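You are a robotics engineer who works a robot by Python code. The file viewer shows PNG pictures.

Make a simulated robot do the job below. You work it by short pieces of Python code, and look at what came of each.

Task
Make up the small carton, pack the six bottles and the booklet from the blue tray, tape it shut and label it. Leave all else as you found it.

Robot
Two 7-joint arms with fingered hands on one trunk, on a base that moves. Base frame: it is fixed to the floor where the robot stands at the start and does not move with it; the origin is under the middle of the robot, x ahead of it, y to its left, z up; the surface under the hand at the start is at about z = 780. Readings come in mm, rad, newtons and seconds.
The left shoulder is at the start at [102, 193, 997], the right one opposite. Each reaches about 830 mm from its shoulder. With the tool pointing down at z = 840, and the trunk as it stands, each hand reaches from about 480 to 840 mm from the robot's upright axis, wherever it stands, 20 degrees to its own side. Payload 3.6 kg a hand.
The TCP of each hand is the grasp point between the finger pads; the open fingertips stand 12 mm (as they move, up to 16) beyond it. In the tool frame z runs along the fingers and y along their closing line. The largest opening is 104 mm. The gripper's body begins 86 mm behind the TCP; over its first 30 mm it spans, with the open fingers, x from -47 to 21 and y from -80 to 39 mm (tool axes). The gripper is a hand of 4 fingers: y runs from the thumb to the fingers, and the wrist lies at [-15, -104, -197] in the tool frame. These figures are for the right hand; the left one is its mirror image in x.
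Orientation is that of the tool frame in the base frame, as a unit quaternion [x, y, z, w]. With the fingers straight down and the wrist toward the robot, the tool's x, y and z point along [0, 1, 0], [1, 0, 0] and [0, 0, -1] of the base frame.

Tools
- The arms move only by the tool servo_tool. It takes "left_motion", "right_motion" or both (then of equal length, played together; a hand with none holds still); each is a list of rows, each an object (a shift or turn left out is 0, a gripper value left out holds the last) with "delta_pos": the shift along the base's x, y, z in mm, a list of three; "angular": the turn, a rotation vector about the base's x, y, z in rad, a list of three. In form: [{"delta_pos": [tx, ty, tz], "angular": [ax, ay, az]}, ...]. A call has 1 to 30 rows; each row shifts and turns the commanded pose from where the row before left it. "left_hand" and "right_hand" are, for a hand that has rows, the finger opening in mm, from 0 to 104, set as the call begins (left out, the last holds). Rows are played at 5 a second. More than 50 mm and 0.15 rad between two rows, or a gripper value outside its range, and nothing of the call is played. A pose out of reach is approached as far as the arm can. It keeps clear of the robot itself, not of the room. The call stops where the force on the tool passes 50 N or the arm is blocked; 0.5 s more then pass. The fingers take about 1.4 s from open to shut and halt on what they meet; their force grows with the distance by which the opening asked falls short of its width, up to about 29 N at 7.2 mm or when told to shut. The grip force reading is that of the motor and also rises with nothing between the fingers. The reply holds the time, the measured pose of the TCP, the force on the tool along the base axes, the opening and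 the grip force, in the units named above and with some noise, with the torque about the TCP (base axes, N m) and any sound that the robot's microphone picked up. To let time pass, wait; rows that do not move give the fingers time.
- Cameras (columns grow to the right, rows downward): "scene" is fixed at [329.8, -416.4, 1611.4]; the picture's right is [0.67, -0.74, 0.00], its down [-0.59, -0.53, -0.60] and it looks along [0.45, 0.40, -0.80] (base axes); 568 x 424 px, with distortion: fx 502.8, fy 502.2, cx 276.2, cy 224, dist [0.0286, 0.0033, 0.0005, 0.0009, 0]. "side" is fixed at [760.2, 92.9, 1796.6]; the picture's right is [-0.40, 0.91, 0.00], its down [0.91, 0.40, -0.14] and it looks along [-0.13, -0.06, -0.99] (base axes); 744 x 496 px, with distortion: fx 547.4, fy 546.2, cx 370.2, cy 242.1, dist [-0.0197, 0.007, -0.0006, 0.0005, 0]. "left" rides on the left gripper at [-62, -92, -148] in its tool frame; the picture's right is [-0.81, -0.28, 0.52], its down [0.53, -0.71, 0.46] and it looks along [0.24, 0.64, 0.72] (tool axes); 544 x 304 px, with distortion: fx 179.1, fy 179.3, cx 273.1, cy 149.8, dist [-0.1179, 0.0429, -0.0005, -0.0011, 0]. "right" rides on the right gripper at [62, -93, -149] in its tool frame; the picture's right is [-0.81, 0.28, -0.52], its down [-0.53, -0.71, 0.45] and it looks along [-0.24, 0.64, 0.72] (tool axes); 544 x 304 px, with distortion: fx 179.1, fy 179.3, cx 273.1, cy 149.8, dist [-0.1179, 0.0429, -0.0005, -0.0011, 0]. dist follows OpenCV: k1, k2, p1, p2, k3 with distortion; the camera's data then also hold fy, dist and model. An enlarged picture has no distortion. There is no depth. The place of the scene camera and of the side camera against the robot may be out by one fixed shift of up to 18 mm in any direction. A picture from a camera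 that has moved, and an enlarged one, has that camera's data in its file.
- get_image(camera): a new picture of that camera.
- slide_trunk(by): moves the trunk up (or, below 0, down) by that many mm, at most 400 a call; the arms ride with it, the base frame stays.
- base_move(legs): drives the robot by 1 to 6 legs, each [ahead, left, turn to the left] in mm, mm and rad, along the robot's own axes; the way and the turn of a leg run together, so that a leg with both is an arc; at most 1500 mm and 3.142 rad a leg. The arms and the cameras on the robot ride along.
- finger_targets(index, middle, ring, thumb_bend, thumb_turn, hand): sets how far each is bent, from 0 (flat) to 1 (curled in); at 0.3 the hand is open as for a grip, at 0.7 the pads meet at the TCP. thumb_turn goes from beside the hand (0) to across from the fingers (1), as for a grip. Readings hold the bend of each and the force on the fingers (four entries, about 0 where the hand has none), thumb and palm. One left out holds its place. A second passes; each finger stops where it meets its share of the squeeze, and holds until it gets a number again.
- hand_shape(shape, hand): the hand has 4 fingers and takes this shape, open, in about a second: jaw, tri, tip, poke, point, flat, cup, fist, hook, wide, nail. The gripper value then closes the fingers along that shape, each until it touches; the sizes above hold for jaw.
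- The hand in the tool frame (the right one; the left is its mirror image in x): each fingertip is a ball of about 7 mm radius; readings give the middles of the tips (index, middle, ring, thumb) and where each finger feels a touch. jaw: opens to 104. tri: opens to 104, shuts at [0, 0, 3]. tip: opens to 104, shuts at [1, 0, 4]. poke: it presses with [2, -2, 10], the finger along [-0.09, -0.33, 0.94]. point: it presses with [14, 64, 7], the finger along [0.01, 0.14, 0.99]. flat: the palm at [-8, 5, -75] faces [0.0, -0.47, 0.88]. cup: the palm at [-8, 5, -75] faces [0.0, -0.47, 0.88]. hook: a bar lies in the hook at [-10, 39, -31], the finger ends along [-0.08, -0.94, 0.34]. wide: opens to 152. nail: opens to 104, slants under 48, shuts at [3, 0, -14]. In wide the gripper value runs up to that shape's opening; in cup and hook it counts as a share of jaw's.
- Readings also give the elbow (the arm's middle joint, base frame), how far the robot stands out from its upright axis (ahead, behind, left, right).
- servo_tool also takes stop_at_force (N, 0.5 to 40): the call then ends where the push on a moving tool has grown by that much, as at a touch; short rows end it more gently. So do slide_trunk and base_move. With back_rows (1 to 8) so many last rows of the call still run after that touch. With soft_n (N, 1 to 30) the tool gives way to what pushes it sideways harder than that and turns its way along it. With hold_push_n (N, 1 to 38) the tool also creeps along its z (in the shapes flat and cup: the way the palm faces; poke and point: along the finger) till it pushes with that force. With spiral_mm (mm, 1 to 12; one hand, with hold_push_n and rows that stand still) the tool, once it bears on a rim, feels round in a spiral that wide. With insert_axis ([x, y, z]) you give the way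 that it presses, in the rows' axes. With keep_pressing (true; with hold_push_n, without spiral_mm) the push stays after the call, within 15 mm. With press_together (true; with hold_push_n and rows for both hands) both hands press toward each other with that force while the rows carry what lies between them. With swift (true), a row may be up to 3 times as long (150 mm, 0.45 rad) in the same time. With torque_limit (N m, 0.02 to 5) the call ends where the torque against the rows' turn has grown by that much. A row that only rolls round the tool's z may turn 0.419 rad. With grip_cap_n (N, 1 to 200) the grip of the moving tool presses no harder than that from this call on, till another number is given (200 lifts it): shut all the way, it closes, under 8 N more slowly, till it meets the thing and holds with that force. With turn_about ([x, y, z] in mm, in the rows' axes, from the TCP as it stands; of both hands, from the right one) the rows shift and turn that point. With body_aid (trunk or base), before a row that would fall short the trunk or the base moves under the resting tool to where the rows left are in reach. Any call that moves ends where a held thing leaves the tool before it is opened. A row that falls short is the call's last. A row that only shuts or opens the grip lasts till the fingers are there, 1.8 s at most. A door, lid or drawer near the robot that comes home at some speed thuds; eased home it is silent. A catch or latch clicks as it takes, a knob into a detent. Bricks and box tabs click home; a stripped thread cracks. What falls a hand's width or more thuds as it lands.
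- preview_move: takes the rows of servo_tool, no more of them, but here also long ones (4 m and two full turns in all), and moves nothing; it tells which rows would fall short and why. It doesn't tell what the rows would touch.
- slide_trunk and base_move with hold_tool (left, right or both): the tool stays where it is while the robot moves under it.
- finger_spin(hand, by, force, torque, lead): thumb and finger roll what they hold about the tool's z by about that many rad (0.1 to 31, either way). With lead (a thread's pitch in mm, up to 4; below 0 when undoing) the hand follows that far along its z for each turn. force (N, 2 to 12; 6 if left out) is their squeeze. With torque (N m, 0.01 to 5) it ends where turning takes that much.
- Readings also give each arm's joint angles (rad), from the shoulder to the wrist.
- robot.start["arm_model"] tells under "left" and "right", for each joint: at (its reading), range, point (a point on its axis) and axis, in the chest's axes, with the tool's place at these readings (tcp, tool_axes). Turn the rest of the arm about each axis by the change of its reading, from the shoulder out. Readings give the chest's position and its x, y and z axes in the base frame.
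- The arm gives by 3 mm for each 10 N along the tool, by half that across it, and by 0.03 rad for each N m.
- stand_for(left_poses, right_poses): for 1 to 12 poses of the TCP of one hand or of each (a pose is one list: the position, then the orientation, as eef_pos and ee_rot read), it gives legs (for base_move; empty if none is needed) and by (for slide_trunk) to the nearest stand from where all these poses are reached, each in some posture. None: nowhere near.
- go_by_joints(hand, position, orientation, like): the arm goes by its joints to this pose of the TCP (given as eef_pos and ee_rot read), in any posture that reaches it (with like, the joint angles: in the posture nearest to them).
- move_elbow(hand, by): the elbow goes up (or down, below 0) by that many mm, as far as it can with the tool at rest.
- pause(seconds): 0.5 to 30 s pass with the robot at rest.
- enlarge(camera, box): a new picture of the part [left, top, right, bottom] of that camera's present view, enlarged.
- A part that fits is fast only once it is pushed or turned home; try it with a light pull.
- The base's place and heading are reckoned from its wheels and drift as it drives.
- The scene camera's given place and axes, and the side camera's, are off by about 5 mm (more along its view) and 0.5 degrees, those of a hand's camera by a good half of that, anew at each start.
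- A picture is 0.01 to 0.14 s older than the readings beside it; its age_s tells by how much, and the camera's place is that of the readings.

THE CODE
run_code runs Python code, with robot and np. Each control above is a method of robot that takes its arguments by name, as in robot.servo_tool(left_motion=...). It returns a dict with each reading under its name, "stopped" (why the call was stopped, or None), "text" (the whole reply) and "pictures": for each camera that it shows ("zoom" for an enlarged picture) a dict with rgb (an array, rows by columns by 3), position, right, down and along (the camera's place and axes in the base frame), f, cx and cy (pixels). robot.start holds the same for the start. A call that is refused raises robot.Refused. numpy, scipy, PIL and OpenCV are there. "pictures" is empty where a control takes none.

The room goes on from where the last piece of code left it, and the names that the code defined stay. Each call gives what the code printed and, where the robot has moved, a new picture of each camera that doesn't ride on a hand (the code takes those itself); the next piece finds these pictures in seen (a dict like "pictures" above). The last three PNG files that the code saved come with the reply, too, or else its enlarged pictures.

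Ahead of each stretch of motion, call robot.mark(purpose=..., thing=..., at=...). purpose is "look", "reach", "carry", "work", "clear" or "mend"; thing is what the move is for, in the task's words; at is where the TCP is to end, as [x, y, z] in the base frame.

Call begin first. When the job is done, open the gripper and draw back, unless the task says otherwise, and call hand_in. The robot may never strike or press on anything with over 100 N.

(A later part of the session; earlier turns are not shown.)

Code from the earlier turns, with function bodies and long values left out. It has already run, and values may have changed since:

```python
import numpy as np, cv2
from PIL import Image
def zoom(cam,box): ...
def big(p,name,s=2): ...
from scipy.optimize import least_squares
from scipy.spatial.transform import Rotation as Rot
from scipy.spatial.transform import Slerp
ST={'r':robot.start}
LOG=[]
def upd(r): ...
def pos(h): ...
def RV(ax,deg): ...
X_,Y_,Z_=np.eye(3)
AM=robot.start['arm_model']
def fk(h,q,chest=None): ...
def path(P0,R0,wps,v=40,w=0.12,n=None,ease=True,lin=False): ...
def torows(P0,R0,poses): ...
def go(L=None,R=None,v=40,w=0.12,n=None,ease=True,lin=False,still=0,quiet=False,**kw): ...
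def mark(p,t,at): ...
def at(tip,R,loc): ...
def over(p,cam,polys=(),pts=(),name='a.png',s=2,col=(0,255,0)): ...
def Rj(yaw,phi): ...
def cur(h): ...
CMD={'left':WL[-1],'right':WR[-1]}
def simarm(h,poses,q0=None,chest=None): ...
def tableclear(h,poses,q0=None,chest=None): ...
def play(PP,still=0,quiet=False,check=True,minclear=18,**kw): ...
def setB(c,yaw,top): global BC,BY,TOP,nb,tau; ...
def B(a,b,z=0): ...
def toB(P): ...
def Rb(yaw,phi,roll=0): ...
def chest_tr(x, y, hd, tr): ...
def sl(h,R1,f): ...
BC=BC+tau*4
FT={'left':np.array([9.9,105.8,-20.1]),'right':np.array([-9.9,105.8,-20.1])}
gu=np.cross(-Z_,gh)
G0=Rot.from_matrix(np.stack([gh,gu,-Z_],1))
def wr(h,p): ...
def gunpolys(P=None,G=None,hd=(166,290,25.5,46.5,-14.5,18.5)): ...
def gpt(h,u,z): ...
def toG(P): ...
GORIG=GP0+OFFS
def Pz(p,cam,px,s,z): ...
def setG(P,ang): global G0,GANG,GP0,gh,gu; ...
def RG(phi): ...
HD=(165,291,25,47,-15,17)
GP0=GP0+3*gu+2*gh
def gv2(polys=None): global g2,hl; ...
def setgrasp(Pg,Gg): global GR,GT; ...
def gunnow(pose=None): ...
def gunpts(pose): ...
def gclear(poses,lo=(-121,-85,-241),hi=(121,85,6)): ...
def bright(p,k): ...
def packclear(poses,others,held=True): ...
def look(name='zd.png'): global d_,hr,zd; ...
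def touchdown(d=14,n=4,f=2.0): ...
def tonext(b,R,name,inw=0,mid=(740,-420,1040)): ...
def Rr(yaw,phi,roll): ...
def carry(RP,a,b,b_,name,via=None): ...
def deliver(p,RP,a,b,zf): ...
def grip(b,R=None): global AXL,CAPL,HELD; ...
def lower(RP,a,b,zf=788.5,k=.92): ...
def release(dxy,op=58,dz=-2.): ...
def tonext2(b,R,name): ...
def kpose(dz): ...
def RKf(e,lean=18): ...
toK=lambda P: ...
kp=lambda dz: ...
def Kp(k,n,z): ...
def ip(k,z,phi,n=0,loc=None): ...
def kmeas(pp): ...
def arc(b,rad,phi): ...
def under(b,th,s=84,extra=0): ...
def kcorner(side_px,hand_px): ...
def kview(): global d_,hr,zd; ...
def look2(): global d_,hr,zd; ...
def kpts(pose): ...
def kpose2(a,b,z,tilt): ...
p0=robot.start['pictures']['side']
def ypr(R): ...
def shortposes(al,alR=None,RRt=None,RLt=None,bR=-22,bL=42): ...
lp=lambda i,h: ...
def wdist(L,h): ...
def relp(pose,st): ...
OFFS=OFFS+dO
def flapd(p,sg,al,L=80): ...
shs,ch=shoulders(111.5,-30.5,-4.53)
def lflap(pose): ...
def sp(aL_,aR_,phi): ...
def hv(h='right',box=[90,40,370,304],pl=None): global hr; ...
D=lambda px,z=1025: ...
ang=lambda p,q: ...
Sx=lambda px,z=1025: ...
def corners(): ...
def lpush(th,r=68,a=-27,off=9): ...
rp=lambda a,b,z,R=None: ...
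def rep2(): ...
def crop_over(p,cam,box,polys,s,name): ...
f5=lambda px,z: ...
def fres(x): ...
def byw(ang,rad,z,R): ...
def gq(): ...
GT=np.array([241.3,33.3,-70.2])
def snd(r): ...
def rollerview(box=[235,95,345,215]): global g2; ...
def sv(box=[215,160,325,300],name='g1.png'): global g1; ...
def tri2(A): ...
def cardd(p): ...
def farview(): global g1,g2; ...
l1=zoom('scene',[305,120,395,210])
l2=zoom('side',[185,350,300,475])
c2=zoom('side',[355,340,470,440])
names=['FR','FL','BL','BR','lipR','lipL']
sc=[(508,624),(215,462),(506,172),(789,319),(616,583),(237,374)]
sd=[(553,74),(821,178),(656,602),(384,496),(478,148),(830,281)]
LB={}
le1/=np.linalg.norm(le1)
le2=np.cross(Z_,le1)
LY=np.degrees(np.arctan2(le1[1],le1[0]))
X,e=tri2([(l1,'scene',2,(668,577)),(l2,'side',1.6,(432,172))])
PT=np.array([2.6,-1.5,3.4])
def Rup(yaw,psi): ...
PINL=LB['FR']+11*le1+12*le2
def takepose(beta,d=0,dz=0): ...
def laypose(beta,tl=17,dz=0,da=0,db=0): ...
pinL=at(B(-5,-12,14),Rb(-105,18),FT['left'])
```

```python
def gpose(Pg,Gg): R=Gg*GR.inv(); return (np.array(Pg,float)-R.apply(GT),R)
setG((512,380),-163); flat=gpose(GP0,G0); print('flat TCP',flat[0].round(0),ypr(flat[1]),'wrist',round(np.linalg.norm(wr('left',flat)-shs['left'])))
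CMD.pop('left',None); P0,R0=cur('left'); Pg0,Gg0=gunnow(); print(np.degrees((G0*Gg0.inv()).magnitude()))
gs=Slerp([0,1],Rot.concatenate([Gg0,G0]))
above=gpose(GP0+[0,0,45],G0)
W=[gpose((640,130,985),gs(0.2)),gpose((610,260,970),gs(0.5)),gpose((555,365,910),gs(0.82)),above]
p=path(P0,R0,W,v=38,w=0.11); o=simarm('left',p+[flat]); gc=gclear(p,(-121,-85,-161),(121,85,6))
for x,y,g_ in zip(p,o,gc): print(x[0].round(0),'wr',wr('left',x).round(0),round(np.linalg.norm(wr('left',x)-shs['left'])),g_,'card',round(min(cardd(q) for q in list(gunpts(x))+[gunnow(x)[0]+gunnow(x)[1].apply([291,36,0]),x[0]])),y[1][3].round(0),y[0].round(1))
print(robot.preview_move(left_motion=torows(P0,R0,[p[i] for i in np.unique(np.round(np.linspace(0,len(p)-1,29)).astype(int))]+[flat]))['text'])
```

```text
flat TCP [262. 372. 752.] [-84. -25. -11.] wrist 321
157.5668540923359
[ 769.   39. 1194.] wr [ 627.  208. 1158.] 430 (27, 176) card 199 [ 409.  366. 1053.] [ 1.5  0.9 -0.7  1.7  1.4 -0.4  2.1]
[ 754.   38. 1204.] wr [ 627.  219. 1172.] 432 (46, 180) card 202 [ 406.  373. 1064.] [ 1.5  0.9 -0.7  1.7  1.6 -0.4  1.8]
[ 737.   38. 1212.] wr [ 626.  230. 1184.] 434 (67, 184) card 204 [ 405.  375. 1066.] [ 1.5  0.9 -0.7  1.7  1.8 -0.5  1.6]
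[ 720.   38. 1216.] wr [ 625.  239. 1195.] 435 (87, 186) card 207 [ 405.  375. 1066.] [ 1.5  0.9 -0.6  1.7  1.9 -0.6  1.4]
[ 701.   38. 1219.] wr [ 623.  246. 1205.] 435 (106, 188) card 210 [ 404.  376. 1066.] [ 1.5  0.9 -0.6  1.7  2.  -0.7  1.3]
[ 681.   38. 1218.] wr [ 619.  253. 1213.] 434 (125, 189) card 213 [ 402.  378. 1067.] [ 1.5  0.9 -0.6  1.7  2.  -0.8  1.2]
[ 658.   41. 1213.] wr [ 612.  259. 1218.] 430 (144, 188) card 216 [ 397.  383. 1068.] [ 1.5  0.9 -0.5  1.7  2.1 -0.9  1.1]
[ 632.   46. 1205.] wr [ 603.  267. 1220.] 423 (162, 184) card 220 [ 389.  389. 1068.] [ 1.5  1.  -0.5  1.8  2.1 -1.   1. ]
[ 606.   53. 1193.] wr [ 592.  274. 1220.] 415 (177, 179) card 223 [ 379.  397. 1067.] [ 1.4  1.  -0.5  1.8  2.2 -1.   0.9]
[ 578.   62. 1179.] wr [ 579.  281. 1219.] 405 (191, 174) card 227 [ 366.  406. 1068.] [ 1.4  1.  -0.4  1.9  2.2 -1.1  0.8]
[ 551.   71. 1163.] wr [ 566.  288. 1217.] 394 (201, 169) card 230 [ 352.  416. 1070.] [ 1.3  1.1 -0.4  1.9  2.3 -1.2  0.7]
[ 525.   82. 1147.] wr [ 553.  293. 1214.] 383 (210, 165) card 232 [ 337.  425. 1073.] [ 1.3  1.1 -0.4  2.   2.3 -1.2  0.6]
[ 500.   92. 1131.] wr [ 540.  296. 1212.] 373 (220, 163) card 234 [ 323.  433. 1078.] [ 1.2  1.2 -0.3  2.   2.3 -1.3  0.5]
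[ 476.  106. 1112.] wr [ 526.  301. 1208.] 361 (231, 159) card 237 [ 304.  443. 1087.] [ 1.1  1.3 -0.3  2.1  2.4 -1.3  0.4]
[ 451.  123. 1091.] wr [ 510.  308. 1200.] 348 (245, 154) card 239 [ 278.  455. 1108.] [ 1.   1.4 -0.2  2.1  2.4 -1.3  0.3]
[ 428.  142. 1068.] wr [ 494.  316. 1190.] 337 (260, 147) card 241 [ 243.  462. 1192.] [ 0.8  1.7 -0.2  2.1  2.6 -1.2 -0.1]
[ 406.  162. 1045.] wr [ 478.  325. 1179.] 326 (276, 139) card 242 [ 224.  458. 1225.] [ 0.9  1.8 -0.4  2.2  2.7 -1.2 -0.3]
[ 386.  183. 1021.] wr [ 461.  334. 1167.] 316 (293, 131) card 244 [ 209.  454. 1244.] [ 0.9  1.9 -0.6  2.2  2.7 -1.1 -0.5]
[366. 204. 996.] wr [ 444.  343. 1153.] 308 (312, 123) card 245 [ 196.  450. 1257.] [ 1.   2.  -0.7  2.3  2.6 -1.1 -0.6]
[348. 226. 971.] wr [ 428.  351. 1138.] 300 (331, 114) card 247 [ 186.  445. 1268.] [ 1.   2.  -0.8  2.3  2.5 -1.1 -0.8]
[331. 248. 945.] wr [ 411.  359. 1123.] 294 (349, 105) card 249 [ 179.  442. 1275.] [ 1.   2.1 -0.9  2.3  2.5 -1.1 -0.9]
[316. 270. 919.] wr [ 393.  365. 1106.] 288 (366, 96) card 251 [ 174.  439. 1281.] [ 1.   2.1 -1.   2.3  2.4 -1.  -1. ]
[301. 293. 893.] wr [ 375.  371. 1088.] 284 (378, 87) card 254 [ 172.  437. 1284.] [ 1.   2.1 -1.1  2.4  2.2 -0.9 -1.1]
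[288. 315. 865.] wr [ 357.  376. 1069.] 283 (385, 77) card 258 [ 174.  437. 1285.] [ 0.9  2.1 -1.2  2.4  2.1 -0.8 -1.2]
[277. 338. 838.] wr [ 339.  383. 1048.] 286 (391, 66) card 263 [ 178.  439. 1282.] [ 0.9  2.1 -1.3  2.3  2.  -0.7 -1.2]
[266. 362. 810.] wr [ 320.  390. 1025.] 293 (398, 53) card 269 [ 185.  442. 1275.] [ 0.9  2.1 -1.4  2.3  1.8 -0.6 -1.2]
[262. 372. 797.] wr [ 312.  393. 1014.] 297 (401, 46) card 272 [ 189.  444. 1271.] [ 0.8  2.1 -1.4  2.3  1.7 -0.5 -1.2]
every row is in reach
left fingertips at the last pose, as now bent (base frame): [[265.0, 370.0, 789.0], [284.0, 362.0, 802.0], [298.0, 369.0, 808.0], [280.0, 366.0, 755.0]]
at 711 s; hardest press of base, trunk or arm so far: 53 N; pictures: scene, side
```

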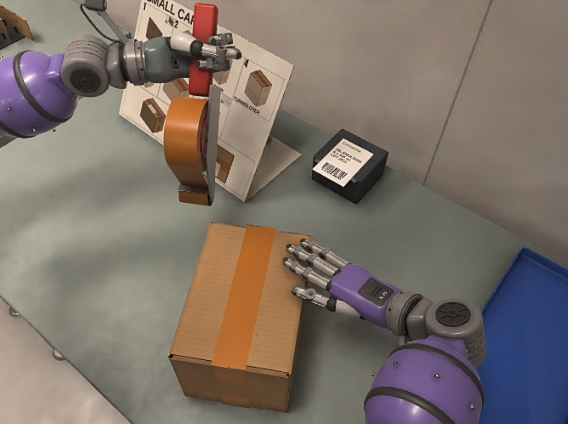

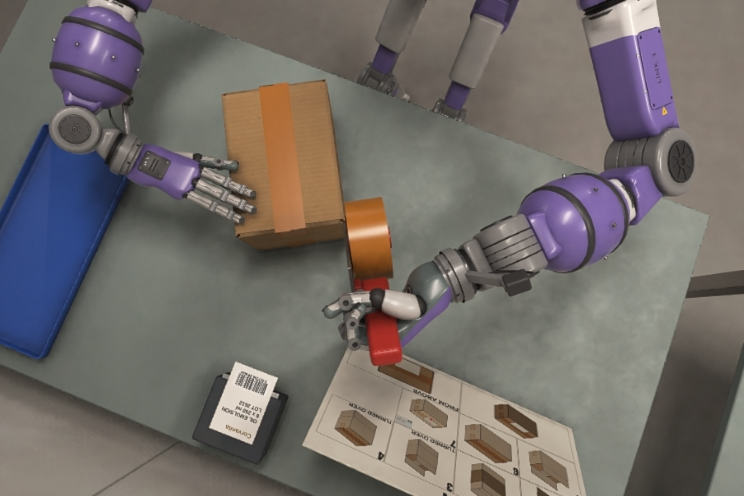

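```python
mark('carry','tape gun',flat[0])
r=play({'left':p},still=2); gq(); print(r['left_elbow'],np.round(r['left_joint angles'],2))
g2=zoom('side',[540,80,720,280]); g1=zoom('scene',[0,140,110,270]); pl_=gunpolys(*gunnow(),HD)
over(g2,'side',pl_,name='g2.png',s=1.6); over(g1,'scene',pl_,name='g1.png',s=1.6)
```

```text
t 718.0 stopped: None
l pos [261.8 371.7 799. ] F [-0.2 -0.4 -3.4] T [-0.09, 0.51, -0.02] gap 21.9 grip 64.7 ff [19.0, 38.0, 23.0, 0.1, 31.3, 18.5]
   left_mean force [0.11, 0.09, -4.61]
   left_touch [[-11.2, 21.3, -50.2], [8.8, -8.4, -50.4], [27.9, 16.3, -54.4], [-1.1, -14.9, -66.0]]
   right_mean force [-0.15, -0.01, 8.68]
   right_touch [[11.7, 93.5, -19.9], [-10.0, 103.2, -14.0], [-31.2, 95.3, -19.2], [39.7, 51.6, -41.5]]
718.0 [0.87, 0.95, 0.96, 0.75, 1.0] [19.0, 38.0, 23.0, 0.1, 31.3, 18.5] [[-5, -12, -32], [11, -9, -52], [24, -18, -57], [14, 7, -8]] [-0.2, -0.4, -3.4] [-0.09, 0.51, -0.02] [[-11.2, 21.3, -50.2], [8.8, -8.4, -50.4], [27.9, 16.3, -54.4], [-1.1, -14.9, -66.0]]
[192.9, 443.0, 1271.6] [ 0.8  2.1 -1.4  2.3  1.7 -0.5 -1.2]
at 718 s; hardest press of base, trunk or arm so far: 53 N; pictures: scene, side, g2.png, g1.png
```

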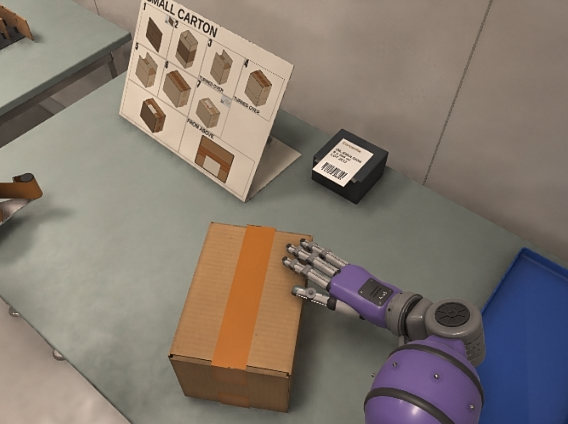

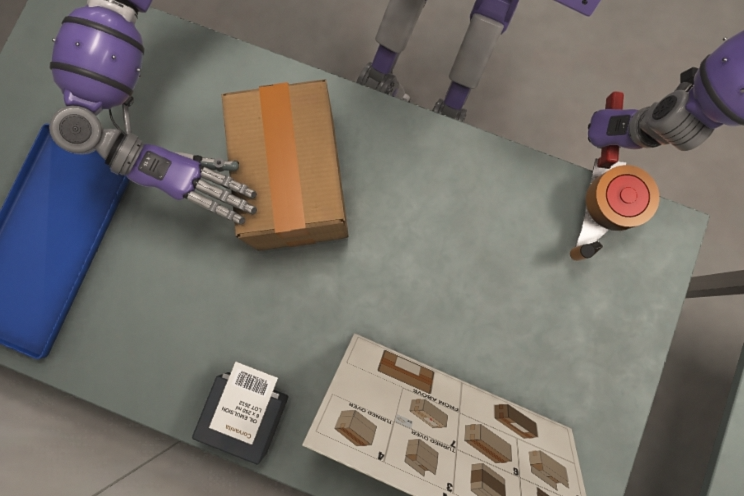

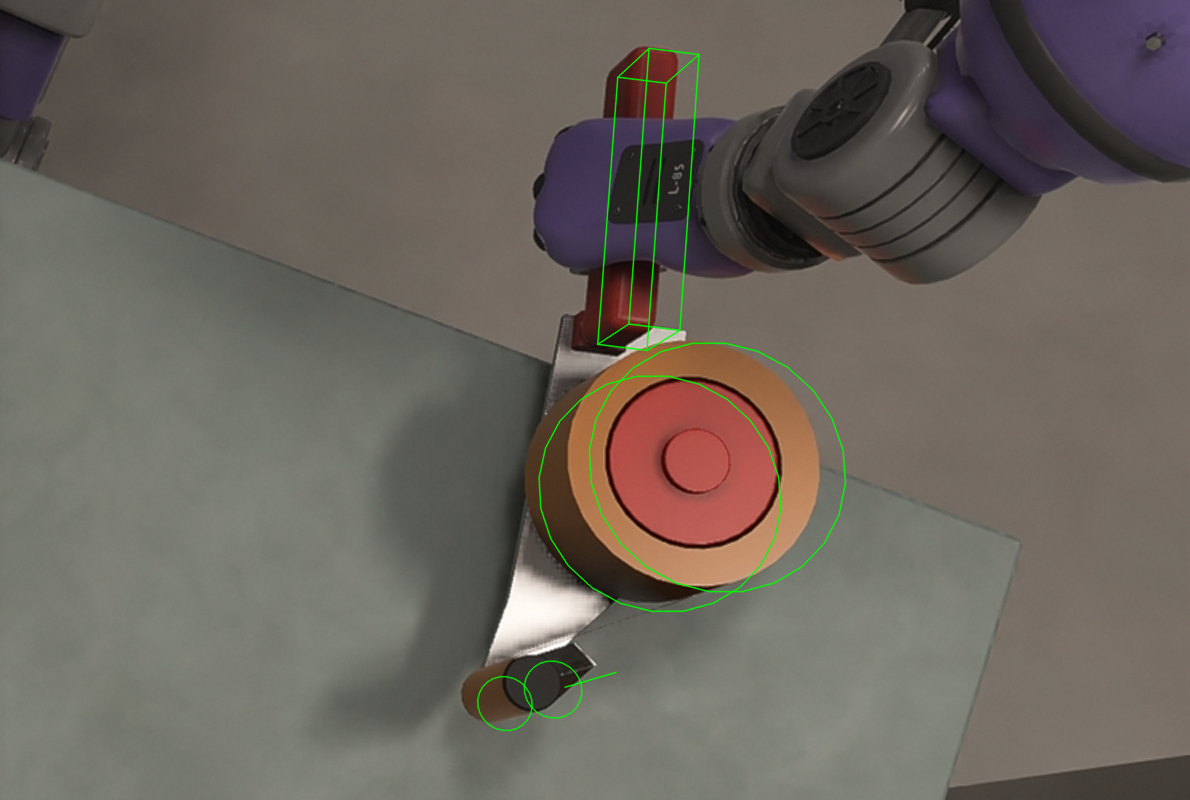

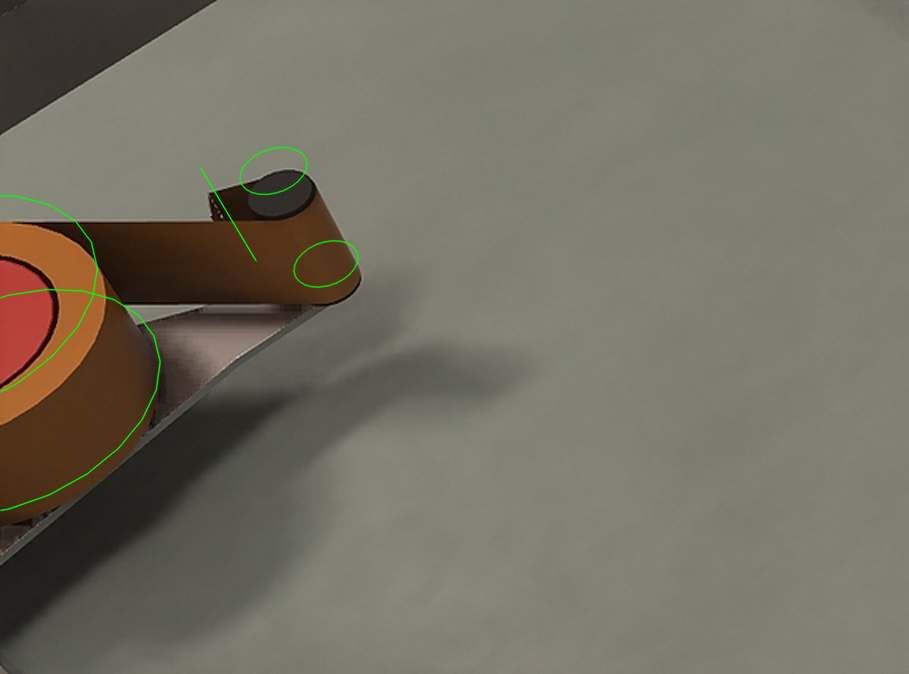

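```python
X,e=tri2([(g1,'scene',1.6,(281,195)),(g2,'side',1.6,(533,685))]); print('roller top',X.round(1),e,'model',(gunnow()[0]+gunnow()[1].apply([0,0,-26.5])).round(1))
CMD.pop('left',None); P0,R0=cur('left'); dz=X[2]-838
r=go(L=[(P0+[2,0,-(dz-7)],R0)],v=14,quiet=True); print(r['left_contact_force'])
for i in range(8):
    r=upd(robot.servo_tool(left_motion=[{'delta_pos':[0,0,-3.0]},{'delta_pos':[0,0,0]},{'delta_pos':[0,0,0]}])); CMD.pop('left',None)
    F=r['left_mean force']; print(pos('left').round(1),F,r['left_wrist_torque'])
    if F[2]>-1.2: break
```

```text
roller top [510.1 372.4 874.6] [np.float64(1.2), np.float64(1.2)] model [511.9 376.8 883.7]
[0.3, 0.6, -4.1]
[266.2 370.7 765.3] [0.01, -0.23, -4.18] [-0.07, 0.5, 0.02]
[266.3 370.9 764.1] [0.35, 0.03, -4.16] [-0.12, 0.52, 0.02]
[266.5 371.3 761.5] [-0.08, -0.34, -4.29] [-0.11, 0.49, -0.03]
[265.5 371.  759.4] [-0.17, -0.23, -3.98] [-0.13, 0.49, 0.04]
[265.7 371.7 754.6] [0.48, -0.11, -4.02] [-0.05, 0.38, -0.01]
[266.8 371.8 752.3] [-2.25, 0.16, 3.6] [-0.26, -0.1, -0.04]
at 726 s; hardest press of base, trunk or arm so far: 53 N; pictures: scene, side
```

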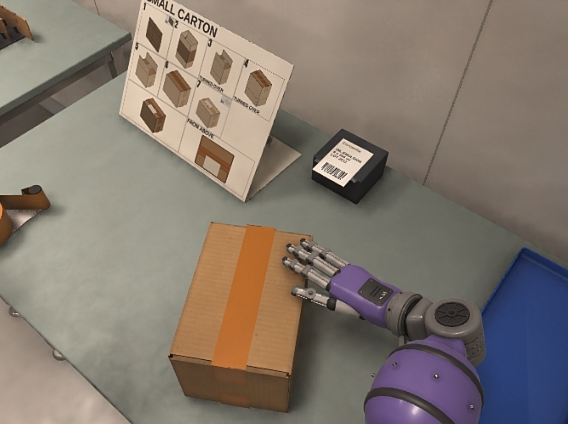

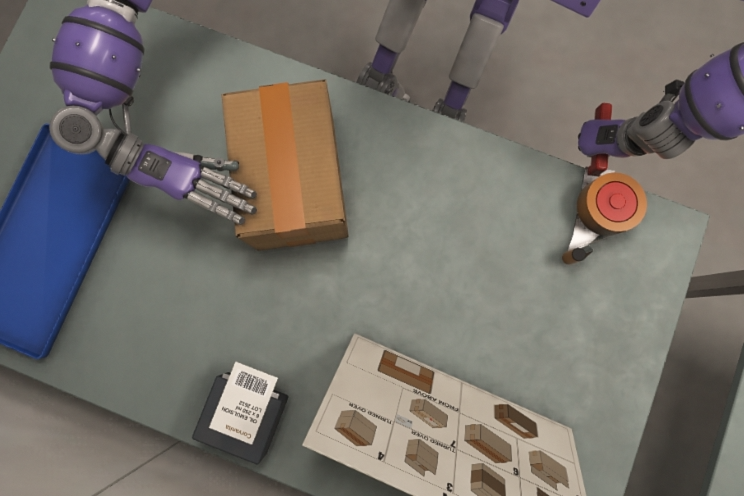

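```python
mark('clear','tape gun',pos('left')+3*Z_)
r=upd(robot.servo_tool(left_motion=[{'delta_pos':[0,0,1.5]},{'delta_pos':[0,0,0.8]},{'delta_pos':[0,0,0.8]}]+[{'delta_pos':[0,0,0]}]*6,left_hand=104)); CMD.pop('left',None); gq(); print(r['left_shape'],r['left_finger_gap'],snd(r))
gv2()
```

```text
728.6 [0.31, 0.3, 0.3, 0.3, 0.97] [0.0, 0.0, 0.0, 0.0, 0.1, 1.6] [[-6, 57, 3], [11, 59, 4], [27, 59, 0], [0, -60, 3]] [-0.5, -1.3, 1.4] [0.01, -0.05, -0.05] None
jaw 103.0 []
at 729 s; hardest press of base, trunk or arm so far: 53 N; pictures: scene, side, g2.png, hl.png
```

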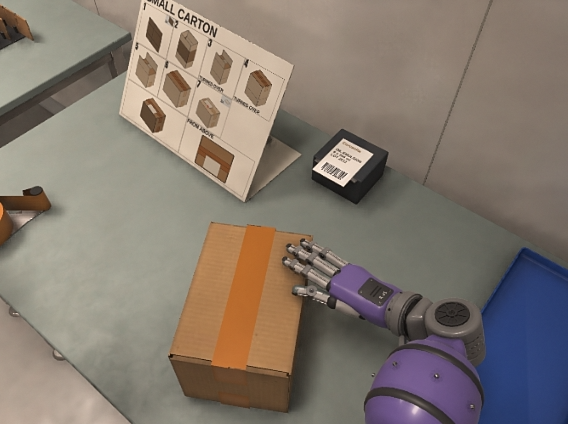

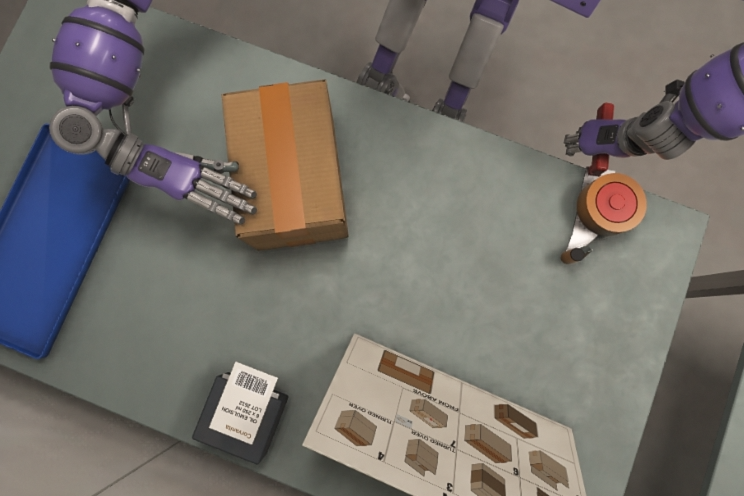

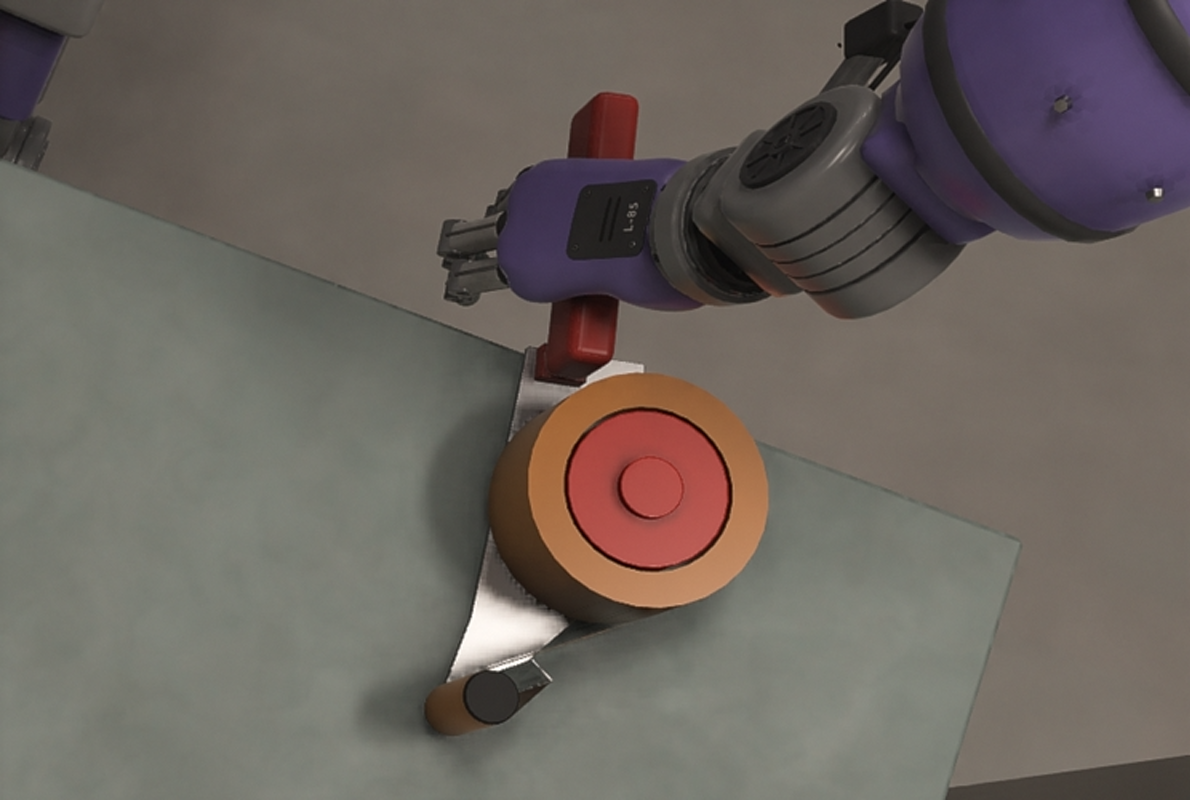

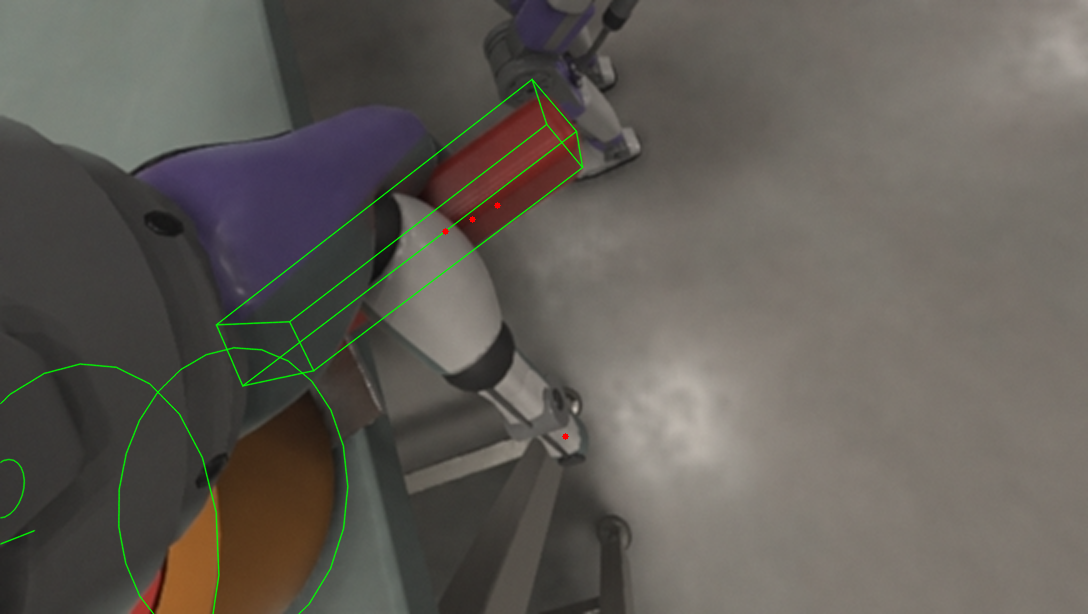

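```python
def fitflat(g2,pxs,s=1.6):
    obsP=[Pz(g2,'side',p_,s,z_) for p_,z_ in zip(pxs,(838,839,826.5,826.5))]; loc=np.array([(0,0),(103.5,61.2),(291,36),(170,36)])
    def fres(x):
        g_=RV(Z_,x[2]).apply(X_); u_=np.cross(-Z_,g_); return np.concatenate([(np.array([x[0],x[1],0])+l[0]*g_+l[1]*u_-P)[:2] for l,P in zip(loc,obsP)])
    s_=least_squares(fres,[obsP[0][0],obsP[0][1],np.degrees(np.arctan2(*(obsP[2]-obsP[3])[1::-1]))]); print(s_.x.round(1),s_.fun.round(1)); return s_.x
x=fitflat(g2,[(491,697),(651,487),(617,95),(594,354)]); setG(x[:2],x[2]); setG(GP0+3.5*gu,GANG)
pin0=(gpt(201,36,804),RG(-4)); G_a=(GP0.copy(),GANG)
GF=GORIG-OFFS+[-1,3.5,0]; print('target roller',GF)
def pinat(P,ang,dz=0):
    g_=RV(Z_,ang).apply(X_); u_=np.cross(-Z_,g_); return (np.array([P[0],P[1],804+dz])+201*g_+36*u_,Rj(ang+90,-4))
CMD.pop('left',None); P0,R0=cur('left')
pa=path(P0,R0,[(P0-R0.apply([0,0,22]),R0),pin0],v=18,w=0.1)
W=[pinat(G_a[0]+[6,0,0],G_a[1],12)]+[pinat(G_a[0]+(GF-G_a[0])*f+[0,25*np.sin(np.pi*f),0],G_a[1]+(-81-G_a[1])*f,12) for f in (0.25,0.5,0.75,1.0)]
pb=path(*pin0,W,v=32,w=0.09); o=simarm('left',pa+pb)
for x_,y in zip(pa+pb,o): print(x_[0].round(0),round(np.linalg.norm(wr('left',x_)-shs['left'])),y[1][3].round(0),end=' ; ')
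print(len(pa),len(pb),tableclear('left',pa+pb)[0]); print(robot.preview_move(left_motion=torows(P0,R0,(pa+pb)[:30]))['text'])
```

```text
[ 515.1  368.8 -164.4] [ 1.7  0.4  1.8  0.4 -0.2  0.  -3.3 -0.9]
target roller [707.4 421.8 811.5]
[267. 368. 763.] 311 [ 207.  456. 1240.] ; [272. 362. 776.] 303 [ 203.  453. 1251.] ; [278. 359. 785.] 306 [ 191.  449. 1261.] ; [285. 356. 794.] 311 [ 173.  447. 1264.] ; [294. 354. 800.] 320 [ 154.  446. 1259.] ; [305. 353. 804.] 331 [ 139.  447. 1250.] ; [311. 353. 804.] 338 [ 134.  448. 1244.] ; [319. 353. 816.] 335 [ 132.  445. 1250.] ; [333. 348. 816.] 331 [ 137.  447. 1249.] ; [347. 337. 816.] 323 [ 145.  448. 1249.] ; [362. 324. 816.] 313 [ 157.  450. 1250.] ; [379. 312. 816.] 305 [ 174.  451. 1252.] ; [398. 302. 816.] 301 [ 198.  451. 1256.] ; [420. 293. 816.] 298 [ 233.  446. 1264.] ; [444. 283. 816.] 298 [ 271.  435. 1274.] ; [468. 274. 816.] 301 [ 305.  421. 1280.] ; [493. 265. 816.] 306 [ 334.  406. 1283.] ; [519. 256. 816.] 314 [ 361.  388. 1286.] ; [546. 247. 816.] 326 [ 394.  356. 1293.] ; [574. 240. 816.] 341 [ 423.  318. 1299.] ; [602. 234. 816.] 358 [ 429.  316. 1291.] ; [631. 228. 816.] 378 [ 435.  315. 1282.] ; [660. 223. 816.] 401 [ 442.  313. 1272.] ; [690. 219. 816.] 426 [ 449.  311. 1260.] ; [703. 218. 816.] 438 [ 452.  310. 1253.] ; 7 18 143.36614920600493
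every row is in reach
left fingertips at the last pose, as now bent (base frame): [[760.0, 221.0, 809.0], [759.0, 238.0, 807.0], [757.0, 254.0, 811.0], [644.0, 208.0, 818.0]]
at 729 s; hardest press of base, trunk or arm so far: 53 N; pictures: scene, side
```

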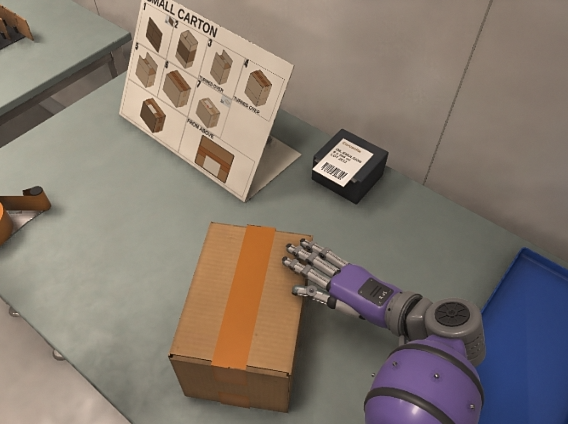

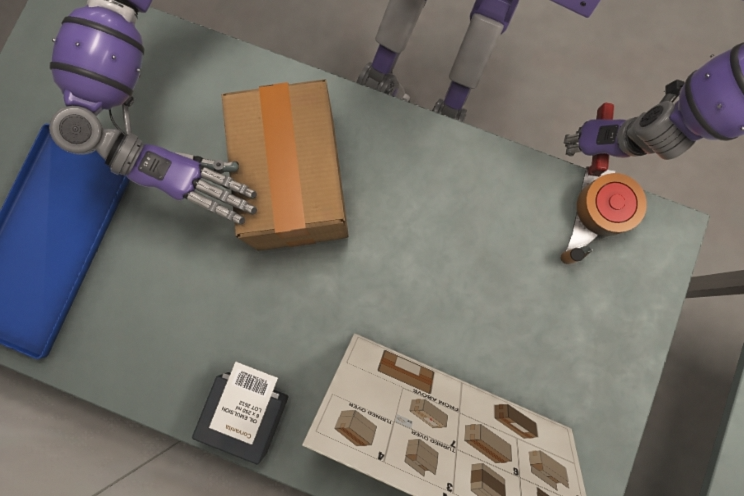

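```python
mark('reach','tape gun',pin0[0])
r=go(L=[(P0-R0.apply([0,0,40]),R0),(gpt(215,37,812),sl('left',pin0[1],0.7)),pin0],v=18,w=0.1,left_hand=64,quiet=True)
print(toG(pos('left')),r['left_finger forces'],r['left_contact_force'])
r=upd(robot.servo_tool(left_motion=[{'delta_pos':[0,0,0]}],left_hand=0)); gq(); print(r['left_finger_gap'],r['left_grasp_force'])
gv2()
```

```text
[200.6  37.7 803.1] [0.0, 0.1, 0.0, 0.0, 0.0, 0.1] [0.3, -0.3, 0.2]
733.9 [0.65, 0.66, 0.66, 0.62, 1.0] [17.7, 8.4, 3.4, 0.1, 29.4, 0.1] [[-7, 12, 4], [10, 12, 3], [27, 13, 0], [-1, -18, 3]] [0.6, 0.1, 0.3] [-0.08, -0.02, -0.06] [[-6.7, 8.7, 5.8], [10.1, 8.9, 4.3], [27.5, 8.8, 0.6], [-1.8, -12.3, 2.7]]
11.8 29.3
at 734 s; hardest press of base, trunk or arm so far: 53 N; pictures: scene, side, g2.png, hl.png
```

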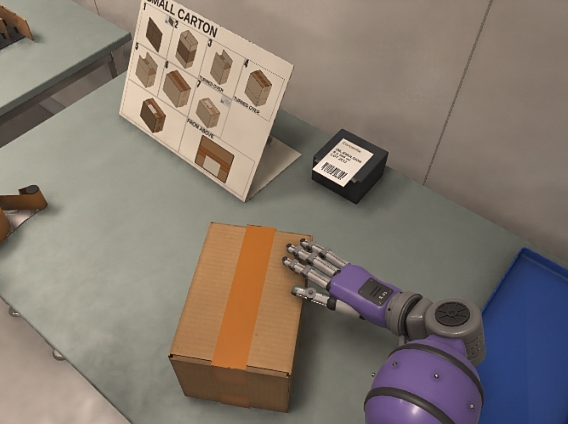

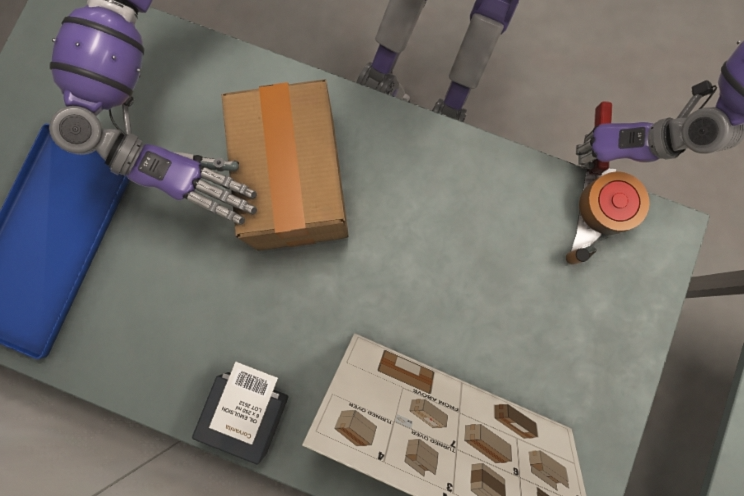

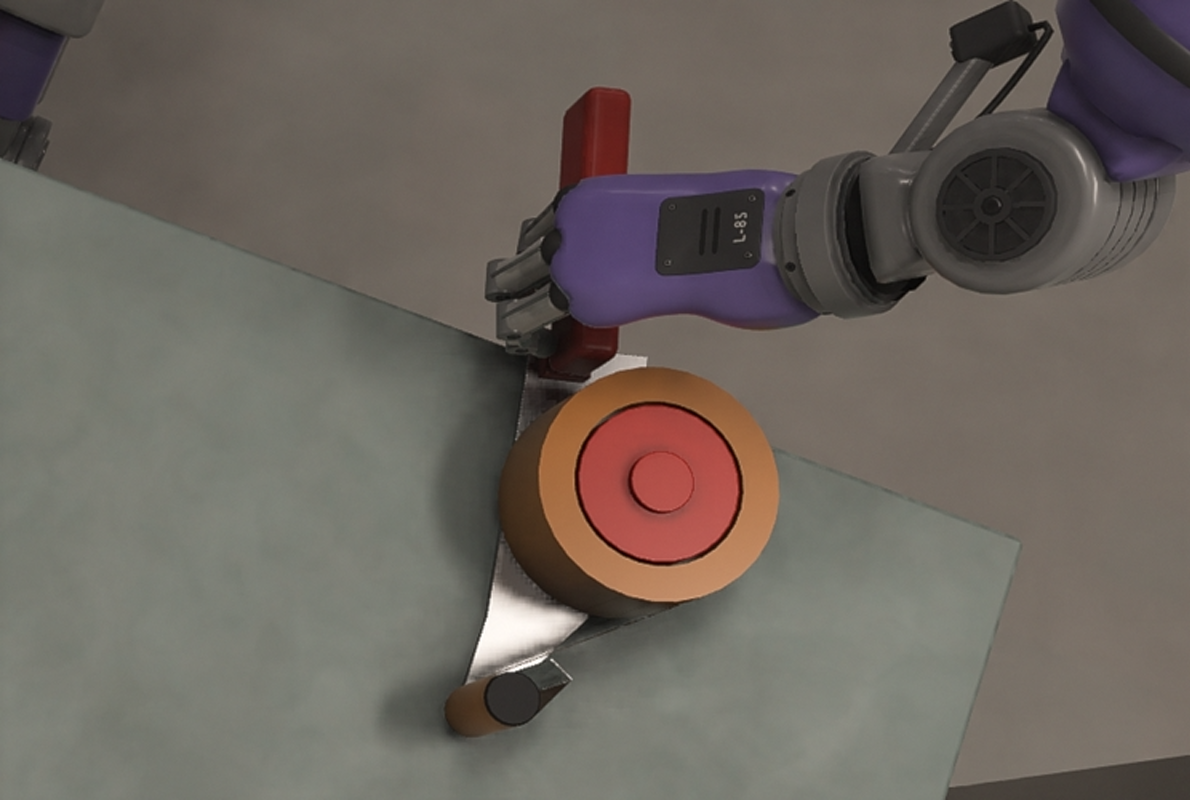

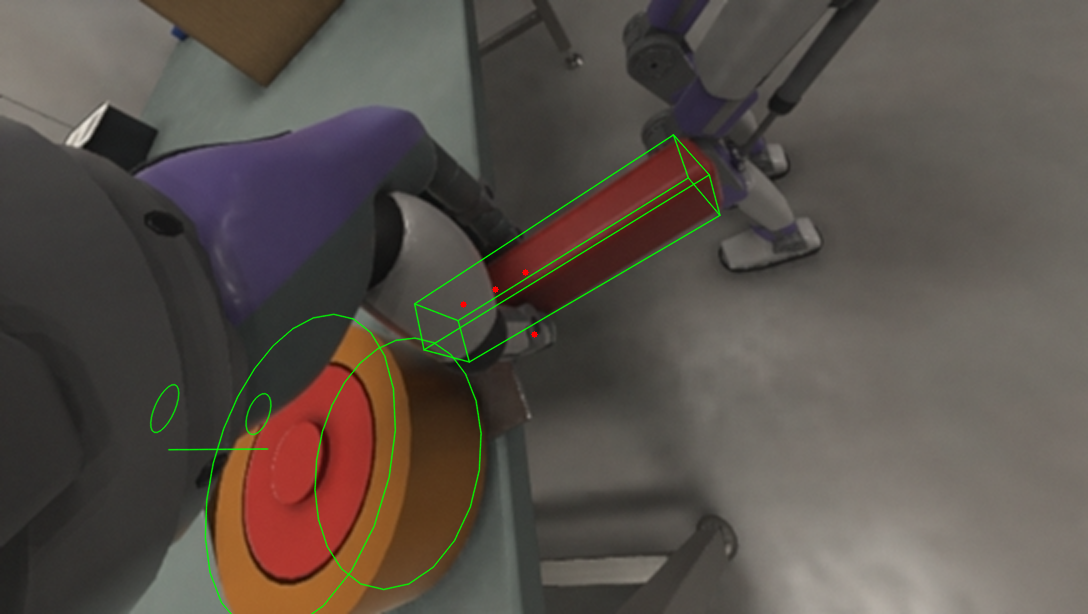

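```python
CMD.pop('left',None); P0,R0=cur('left'); off=P0-pin0[0]
W=[(P0+[5,0,11],R0)]+[pinat(G_a[0]+(GF-G_a[0])*f+[0,25*np.sin(np.pi*f),0],G_a[1]+(-81-G_a[1])*f,11) for f in (0.25,0.5,0.75,1.0)]
W=[W[0]]+[(w_[0],RV(Z_,-2.5*f)*w_[1]) for w_,f in zip(W[1:],(0.25,0.5,0.75,1.0))]
mark('carry','tape gun',W[-1][0]-11*Z_)
r=go(L=W,v=30,w=0.085,quiet=True); gq()
CMD.pop('left',None); r=go(L=[(np.r_[W[-1][0][:2],804],W[-1][1])],v=6,still=2); gq()
p2=robot.get_image(camera='side')['pictures']['side']
a=cv2.resize(p0['rgb'][200:400,400:680].astype(np.uint8),None,fx=2.5,fy=2.5,interpolation=cv2.INTER_CUBIC); b=cv2.resize(p2['rgb'][200:400,400:680].astype(np.uint8),None,fx=2.5,fy=2.5,interpolation=cv2.INTER_CUBIC)
Image.fromarray(np.hstack([a,b])).save('a.png')
```

```text
738.7 [0.65, 0.66, 0.66, 0.63, 1.0] [19.1, 7.2, 2.1, 0.0, 28.9, 0.0] [[-7, 12, 4], [11, 13, 4], [27, 12, 0], [-1, -18, 3]] [-0.2, 0.1, -2.8] [-0.03, -0.11, 0.05] [[-7.3, 9.2, 5.0], [10.3, 7.9, 2.9], [26.8, 6.3, 0.1], [-0.8, -13.0, 2.6]]
t 740.4 stopped: None
l pos [702.3 219.1 804.8] F [ 0.1 -0.1 -1.5] T [0.08, -0.04, 0.0] gap 10.7 grip 29.4 ff [17.5, 8.4, 3.4, 0.1, 28.9, 0.0]
   left_mean force [0.28, 0.03, -1.23]
   left_touch [[-6.6, 9.2, 5.6], [10.8, 7.7, 4.6], [26.7, 8.3, 1.1], [-1.0, -13.8, 2.4]]
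   right_mean force [0.1, -0.29, 9.6]
   right_touch [[11.3, 93.5, -20.1], [-10.8, 103.8, -14.5], None, None]
740.4 [0.65, 0.66, 0.66, 0.63, 1.0] [17.5, 8.4, 3.4, 0.1, 28.9, 0.0] [[-7, 12, 4], [11, 13, 4], [27, 12, 0], [-1, -18, 3]] [0.1, -0.1, -1.5] [0.08, -0.04, 0.0] [[-6.6, 9.2, 5.6], [10.8, 7.7, 4.6], [26.7, 8.3, 1.1], [-1.0, -13.8, 2.4]]
at 740 s; hardest press of base, trunk or arm so far: 53 N; pictures: scene, side, a.png
```

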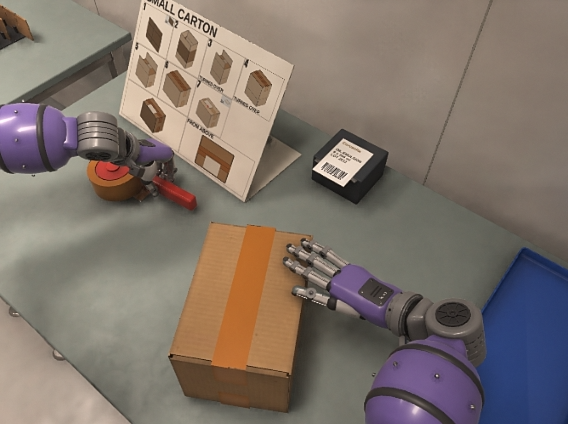

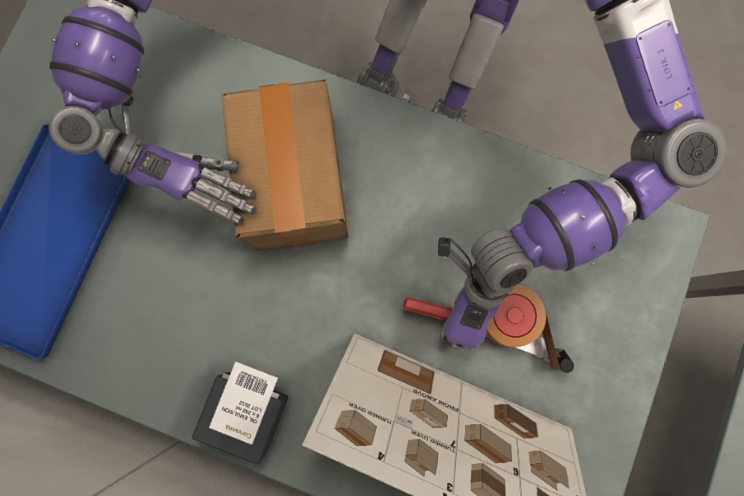

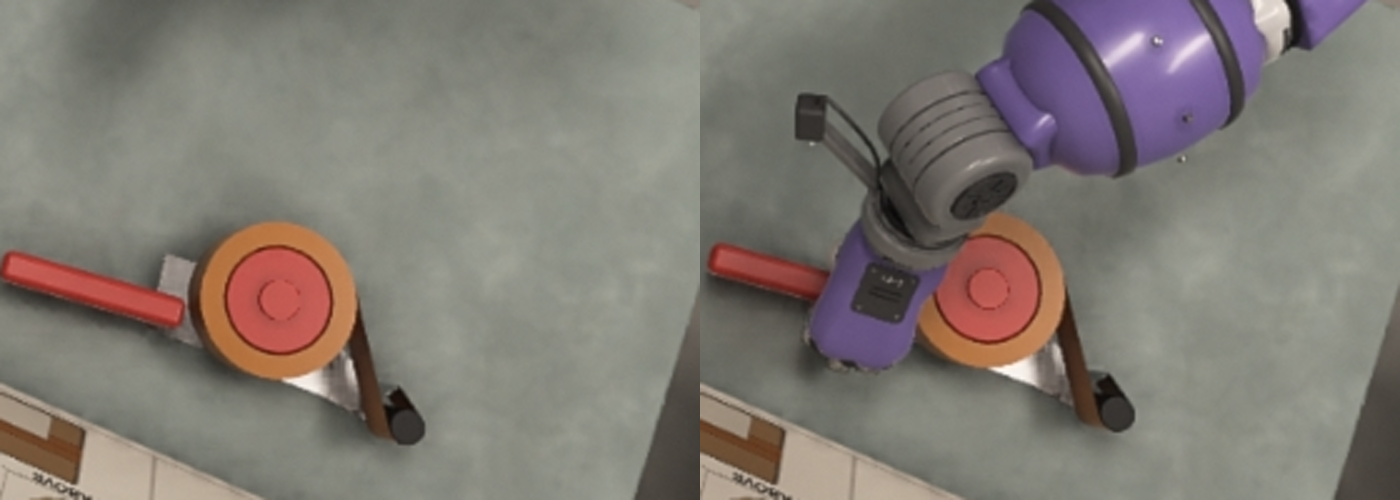

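```python
r=ST['r']
for k,v in r.items():
    if k not in('text','pictures'): print(k,v)
print(AM['right']['range'], AM['left']['range'])
from PIL import Image
a=robot.get_image(camera='side')['pictures']['side']; b=robot.get_image(camera='scene')['pictures']['scene']
Image.fromarray(a['rgb']).resize((1488,992),Image.LANCZOS).save('s1.png'); Image.fromarray(b['rgb']).resize((1136,848),Image.LANCZOS).save('s2.png')
```

```text
stopped None
t 740.4
left_eef_pos [702.3, 219.1, 804.8]
left_ee_rot [0.665, 0.746, -0.027, -0.026]
left_contact_force [0.1, -0.1, -1.5]
left_mean force [0.28, 0.03, -1.23]
left_wrist_torque [0.08, -0.04, 0.0]
left_finger_gap 10.7
left_grasp_force 29.4
left_shape jaw
left_bend [0.65, 0.66, 0.66, 0.63, 1.0]
left_finger forces [17.5, 8.4, 3.4, 0.1, 28.9, 0.0]
left_fingertips [[-6.7, 12.4, 4.5], [11.0, 12.8, 3.9], [27.2, 12.2, 0.1], [-1.1, -17.5, 3.3]]
left_touch [[-6.6, 9.2, 5.6], [10.8, 7.7, 4.6], [26.7, 8.3, 1.1], [-1.0, -13.8, 2.4]]
left_joint angles [1.408, 0.993, -1.115, 1.695, 0.749, -1.124, 0.953]
left_elbow [377.1, 388.9, 1042.1]
right_eef_pos [670.3, -238.8, 888.1]
right_ee_rot [0.002, 0.974, 0.225, 0.007]
right_contact_force [-0.9, -0.8, 10.6]
right_mean force [0.1, -0.29, 9.6]
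right_wrist_torque [0.77, 0.03, 0.0]
right_finger_gap 0.0
right_grasp_force 0.1
right_shape flat
right_bend [0.0, 0.0, 0.01, 0.32, 0.0]
right_finger forces [6.4, 3.1, 0.1, 0.0, 0.1, 0.0]
right_fingertips [[10.9, 95.9, -24.2], [-11.1, 105.9, -18.7], [-32.7, 97.6, -24.5], [41.4, 56.8, -48.0]]
right_touch [[11.3, 93.5, -20.1], [-10.8, 103.8, -14.5], None, None]
right_joint angles [1.712, 0.696, -1.292, 0.922, 2.443, -1.384, -1.649]
right_elbow [400.3, -428.7, 1067.7]
left joints allow a turn about the tool's z of [1.92, -2.269]
trunk travel left (down, up) [-387.0, 149.0]
robot x, y, heading [111.4, -30.9, -0.079]
stands out [639.0, 263.0, 514.0, 456.0]
chest position [166.2, -35.6, 1163.0]
chest axes [[0.8694, -0.0684, -0.4893], [0.0784, 0.9969, -0.0001], [0.4878, -0.0383, 0.8721]]
hardest press of base, trunk or arm so far 53 N
stops so far 3
[[-1.15192, 2.96706], [-0.40143, 2.56563], [-2.56563, 2.56563], [0.03491, 2.51327], [-2.86234, 2.86234], [-2.00713, 2.00713], [-3.00197, 3.00197]] [[-1.15192, 2.96706], [-0.40143, 2.56563], [-2.56563, 2.56563], [0.03491, 2.51327], [-2.86234, 2.86234], [-2.00713, 2.00713], [-3.00197, 3.00197]]
at 740 s; hardest press of base, trunk or arm so far: 53 N; pictures: s1.png, s2.png
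```

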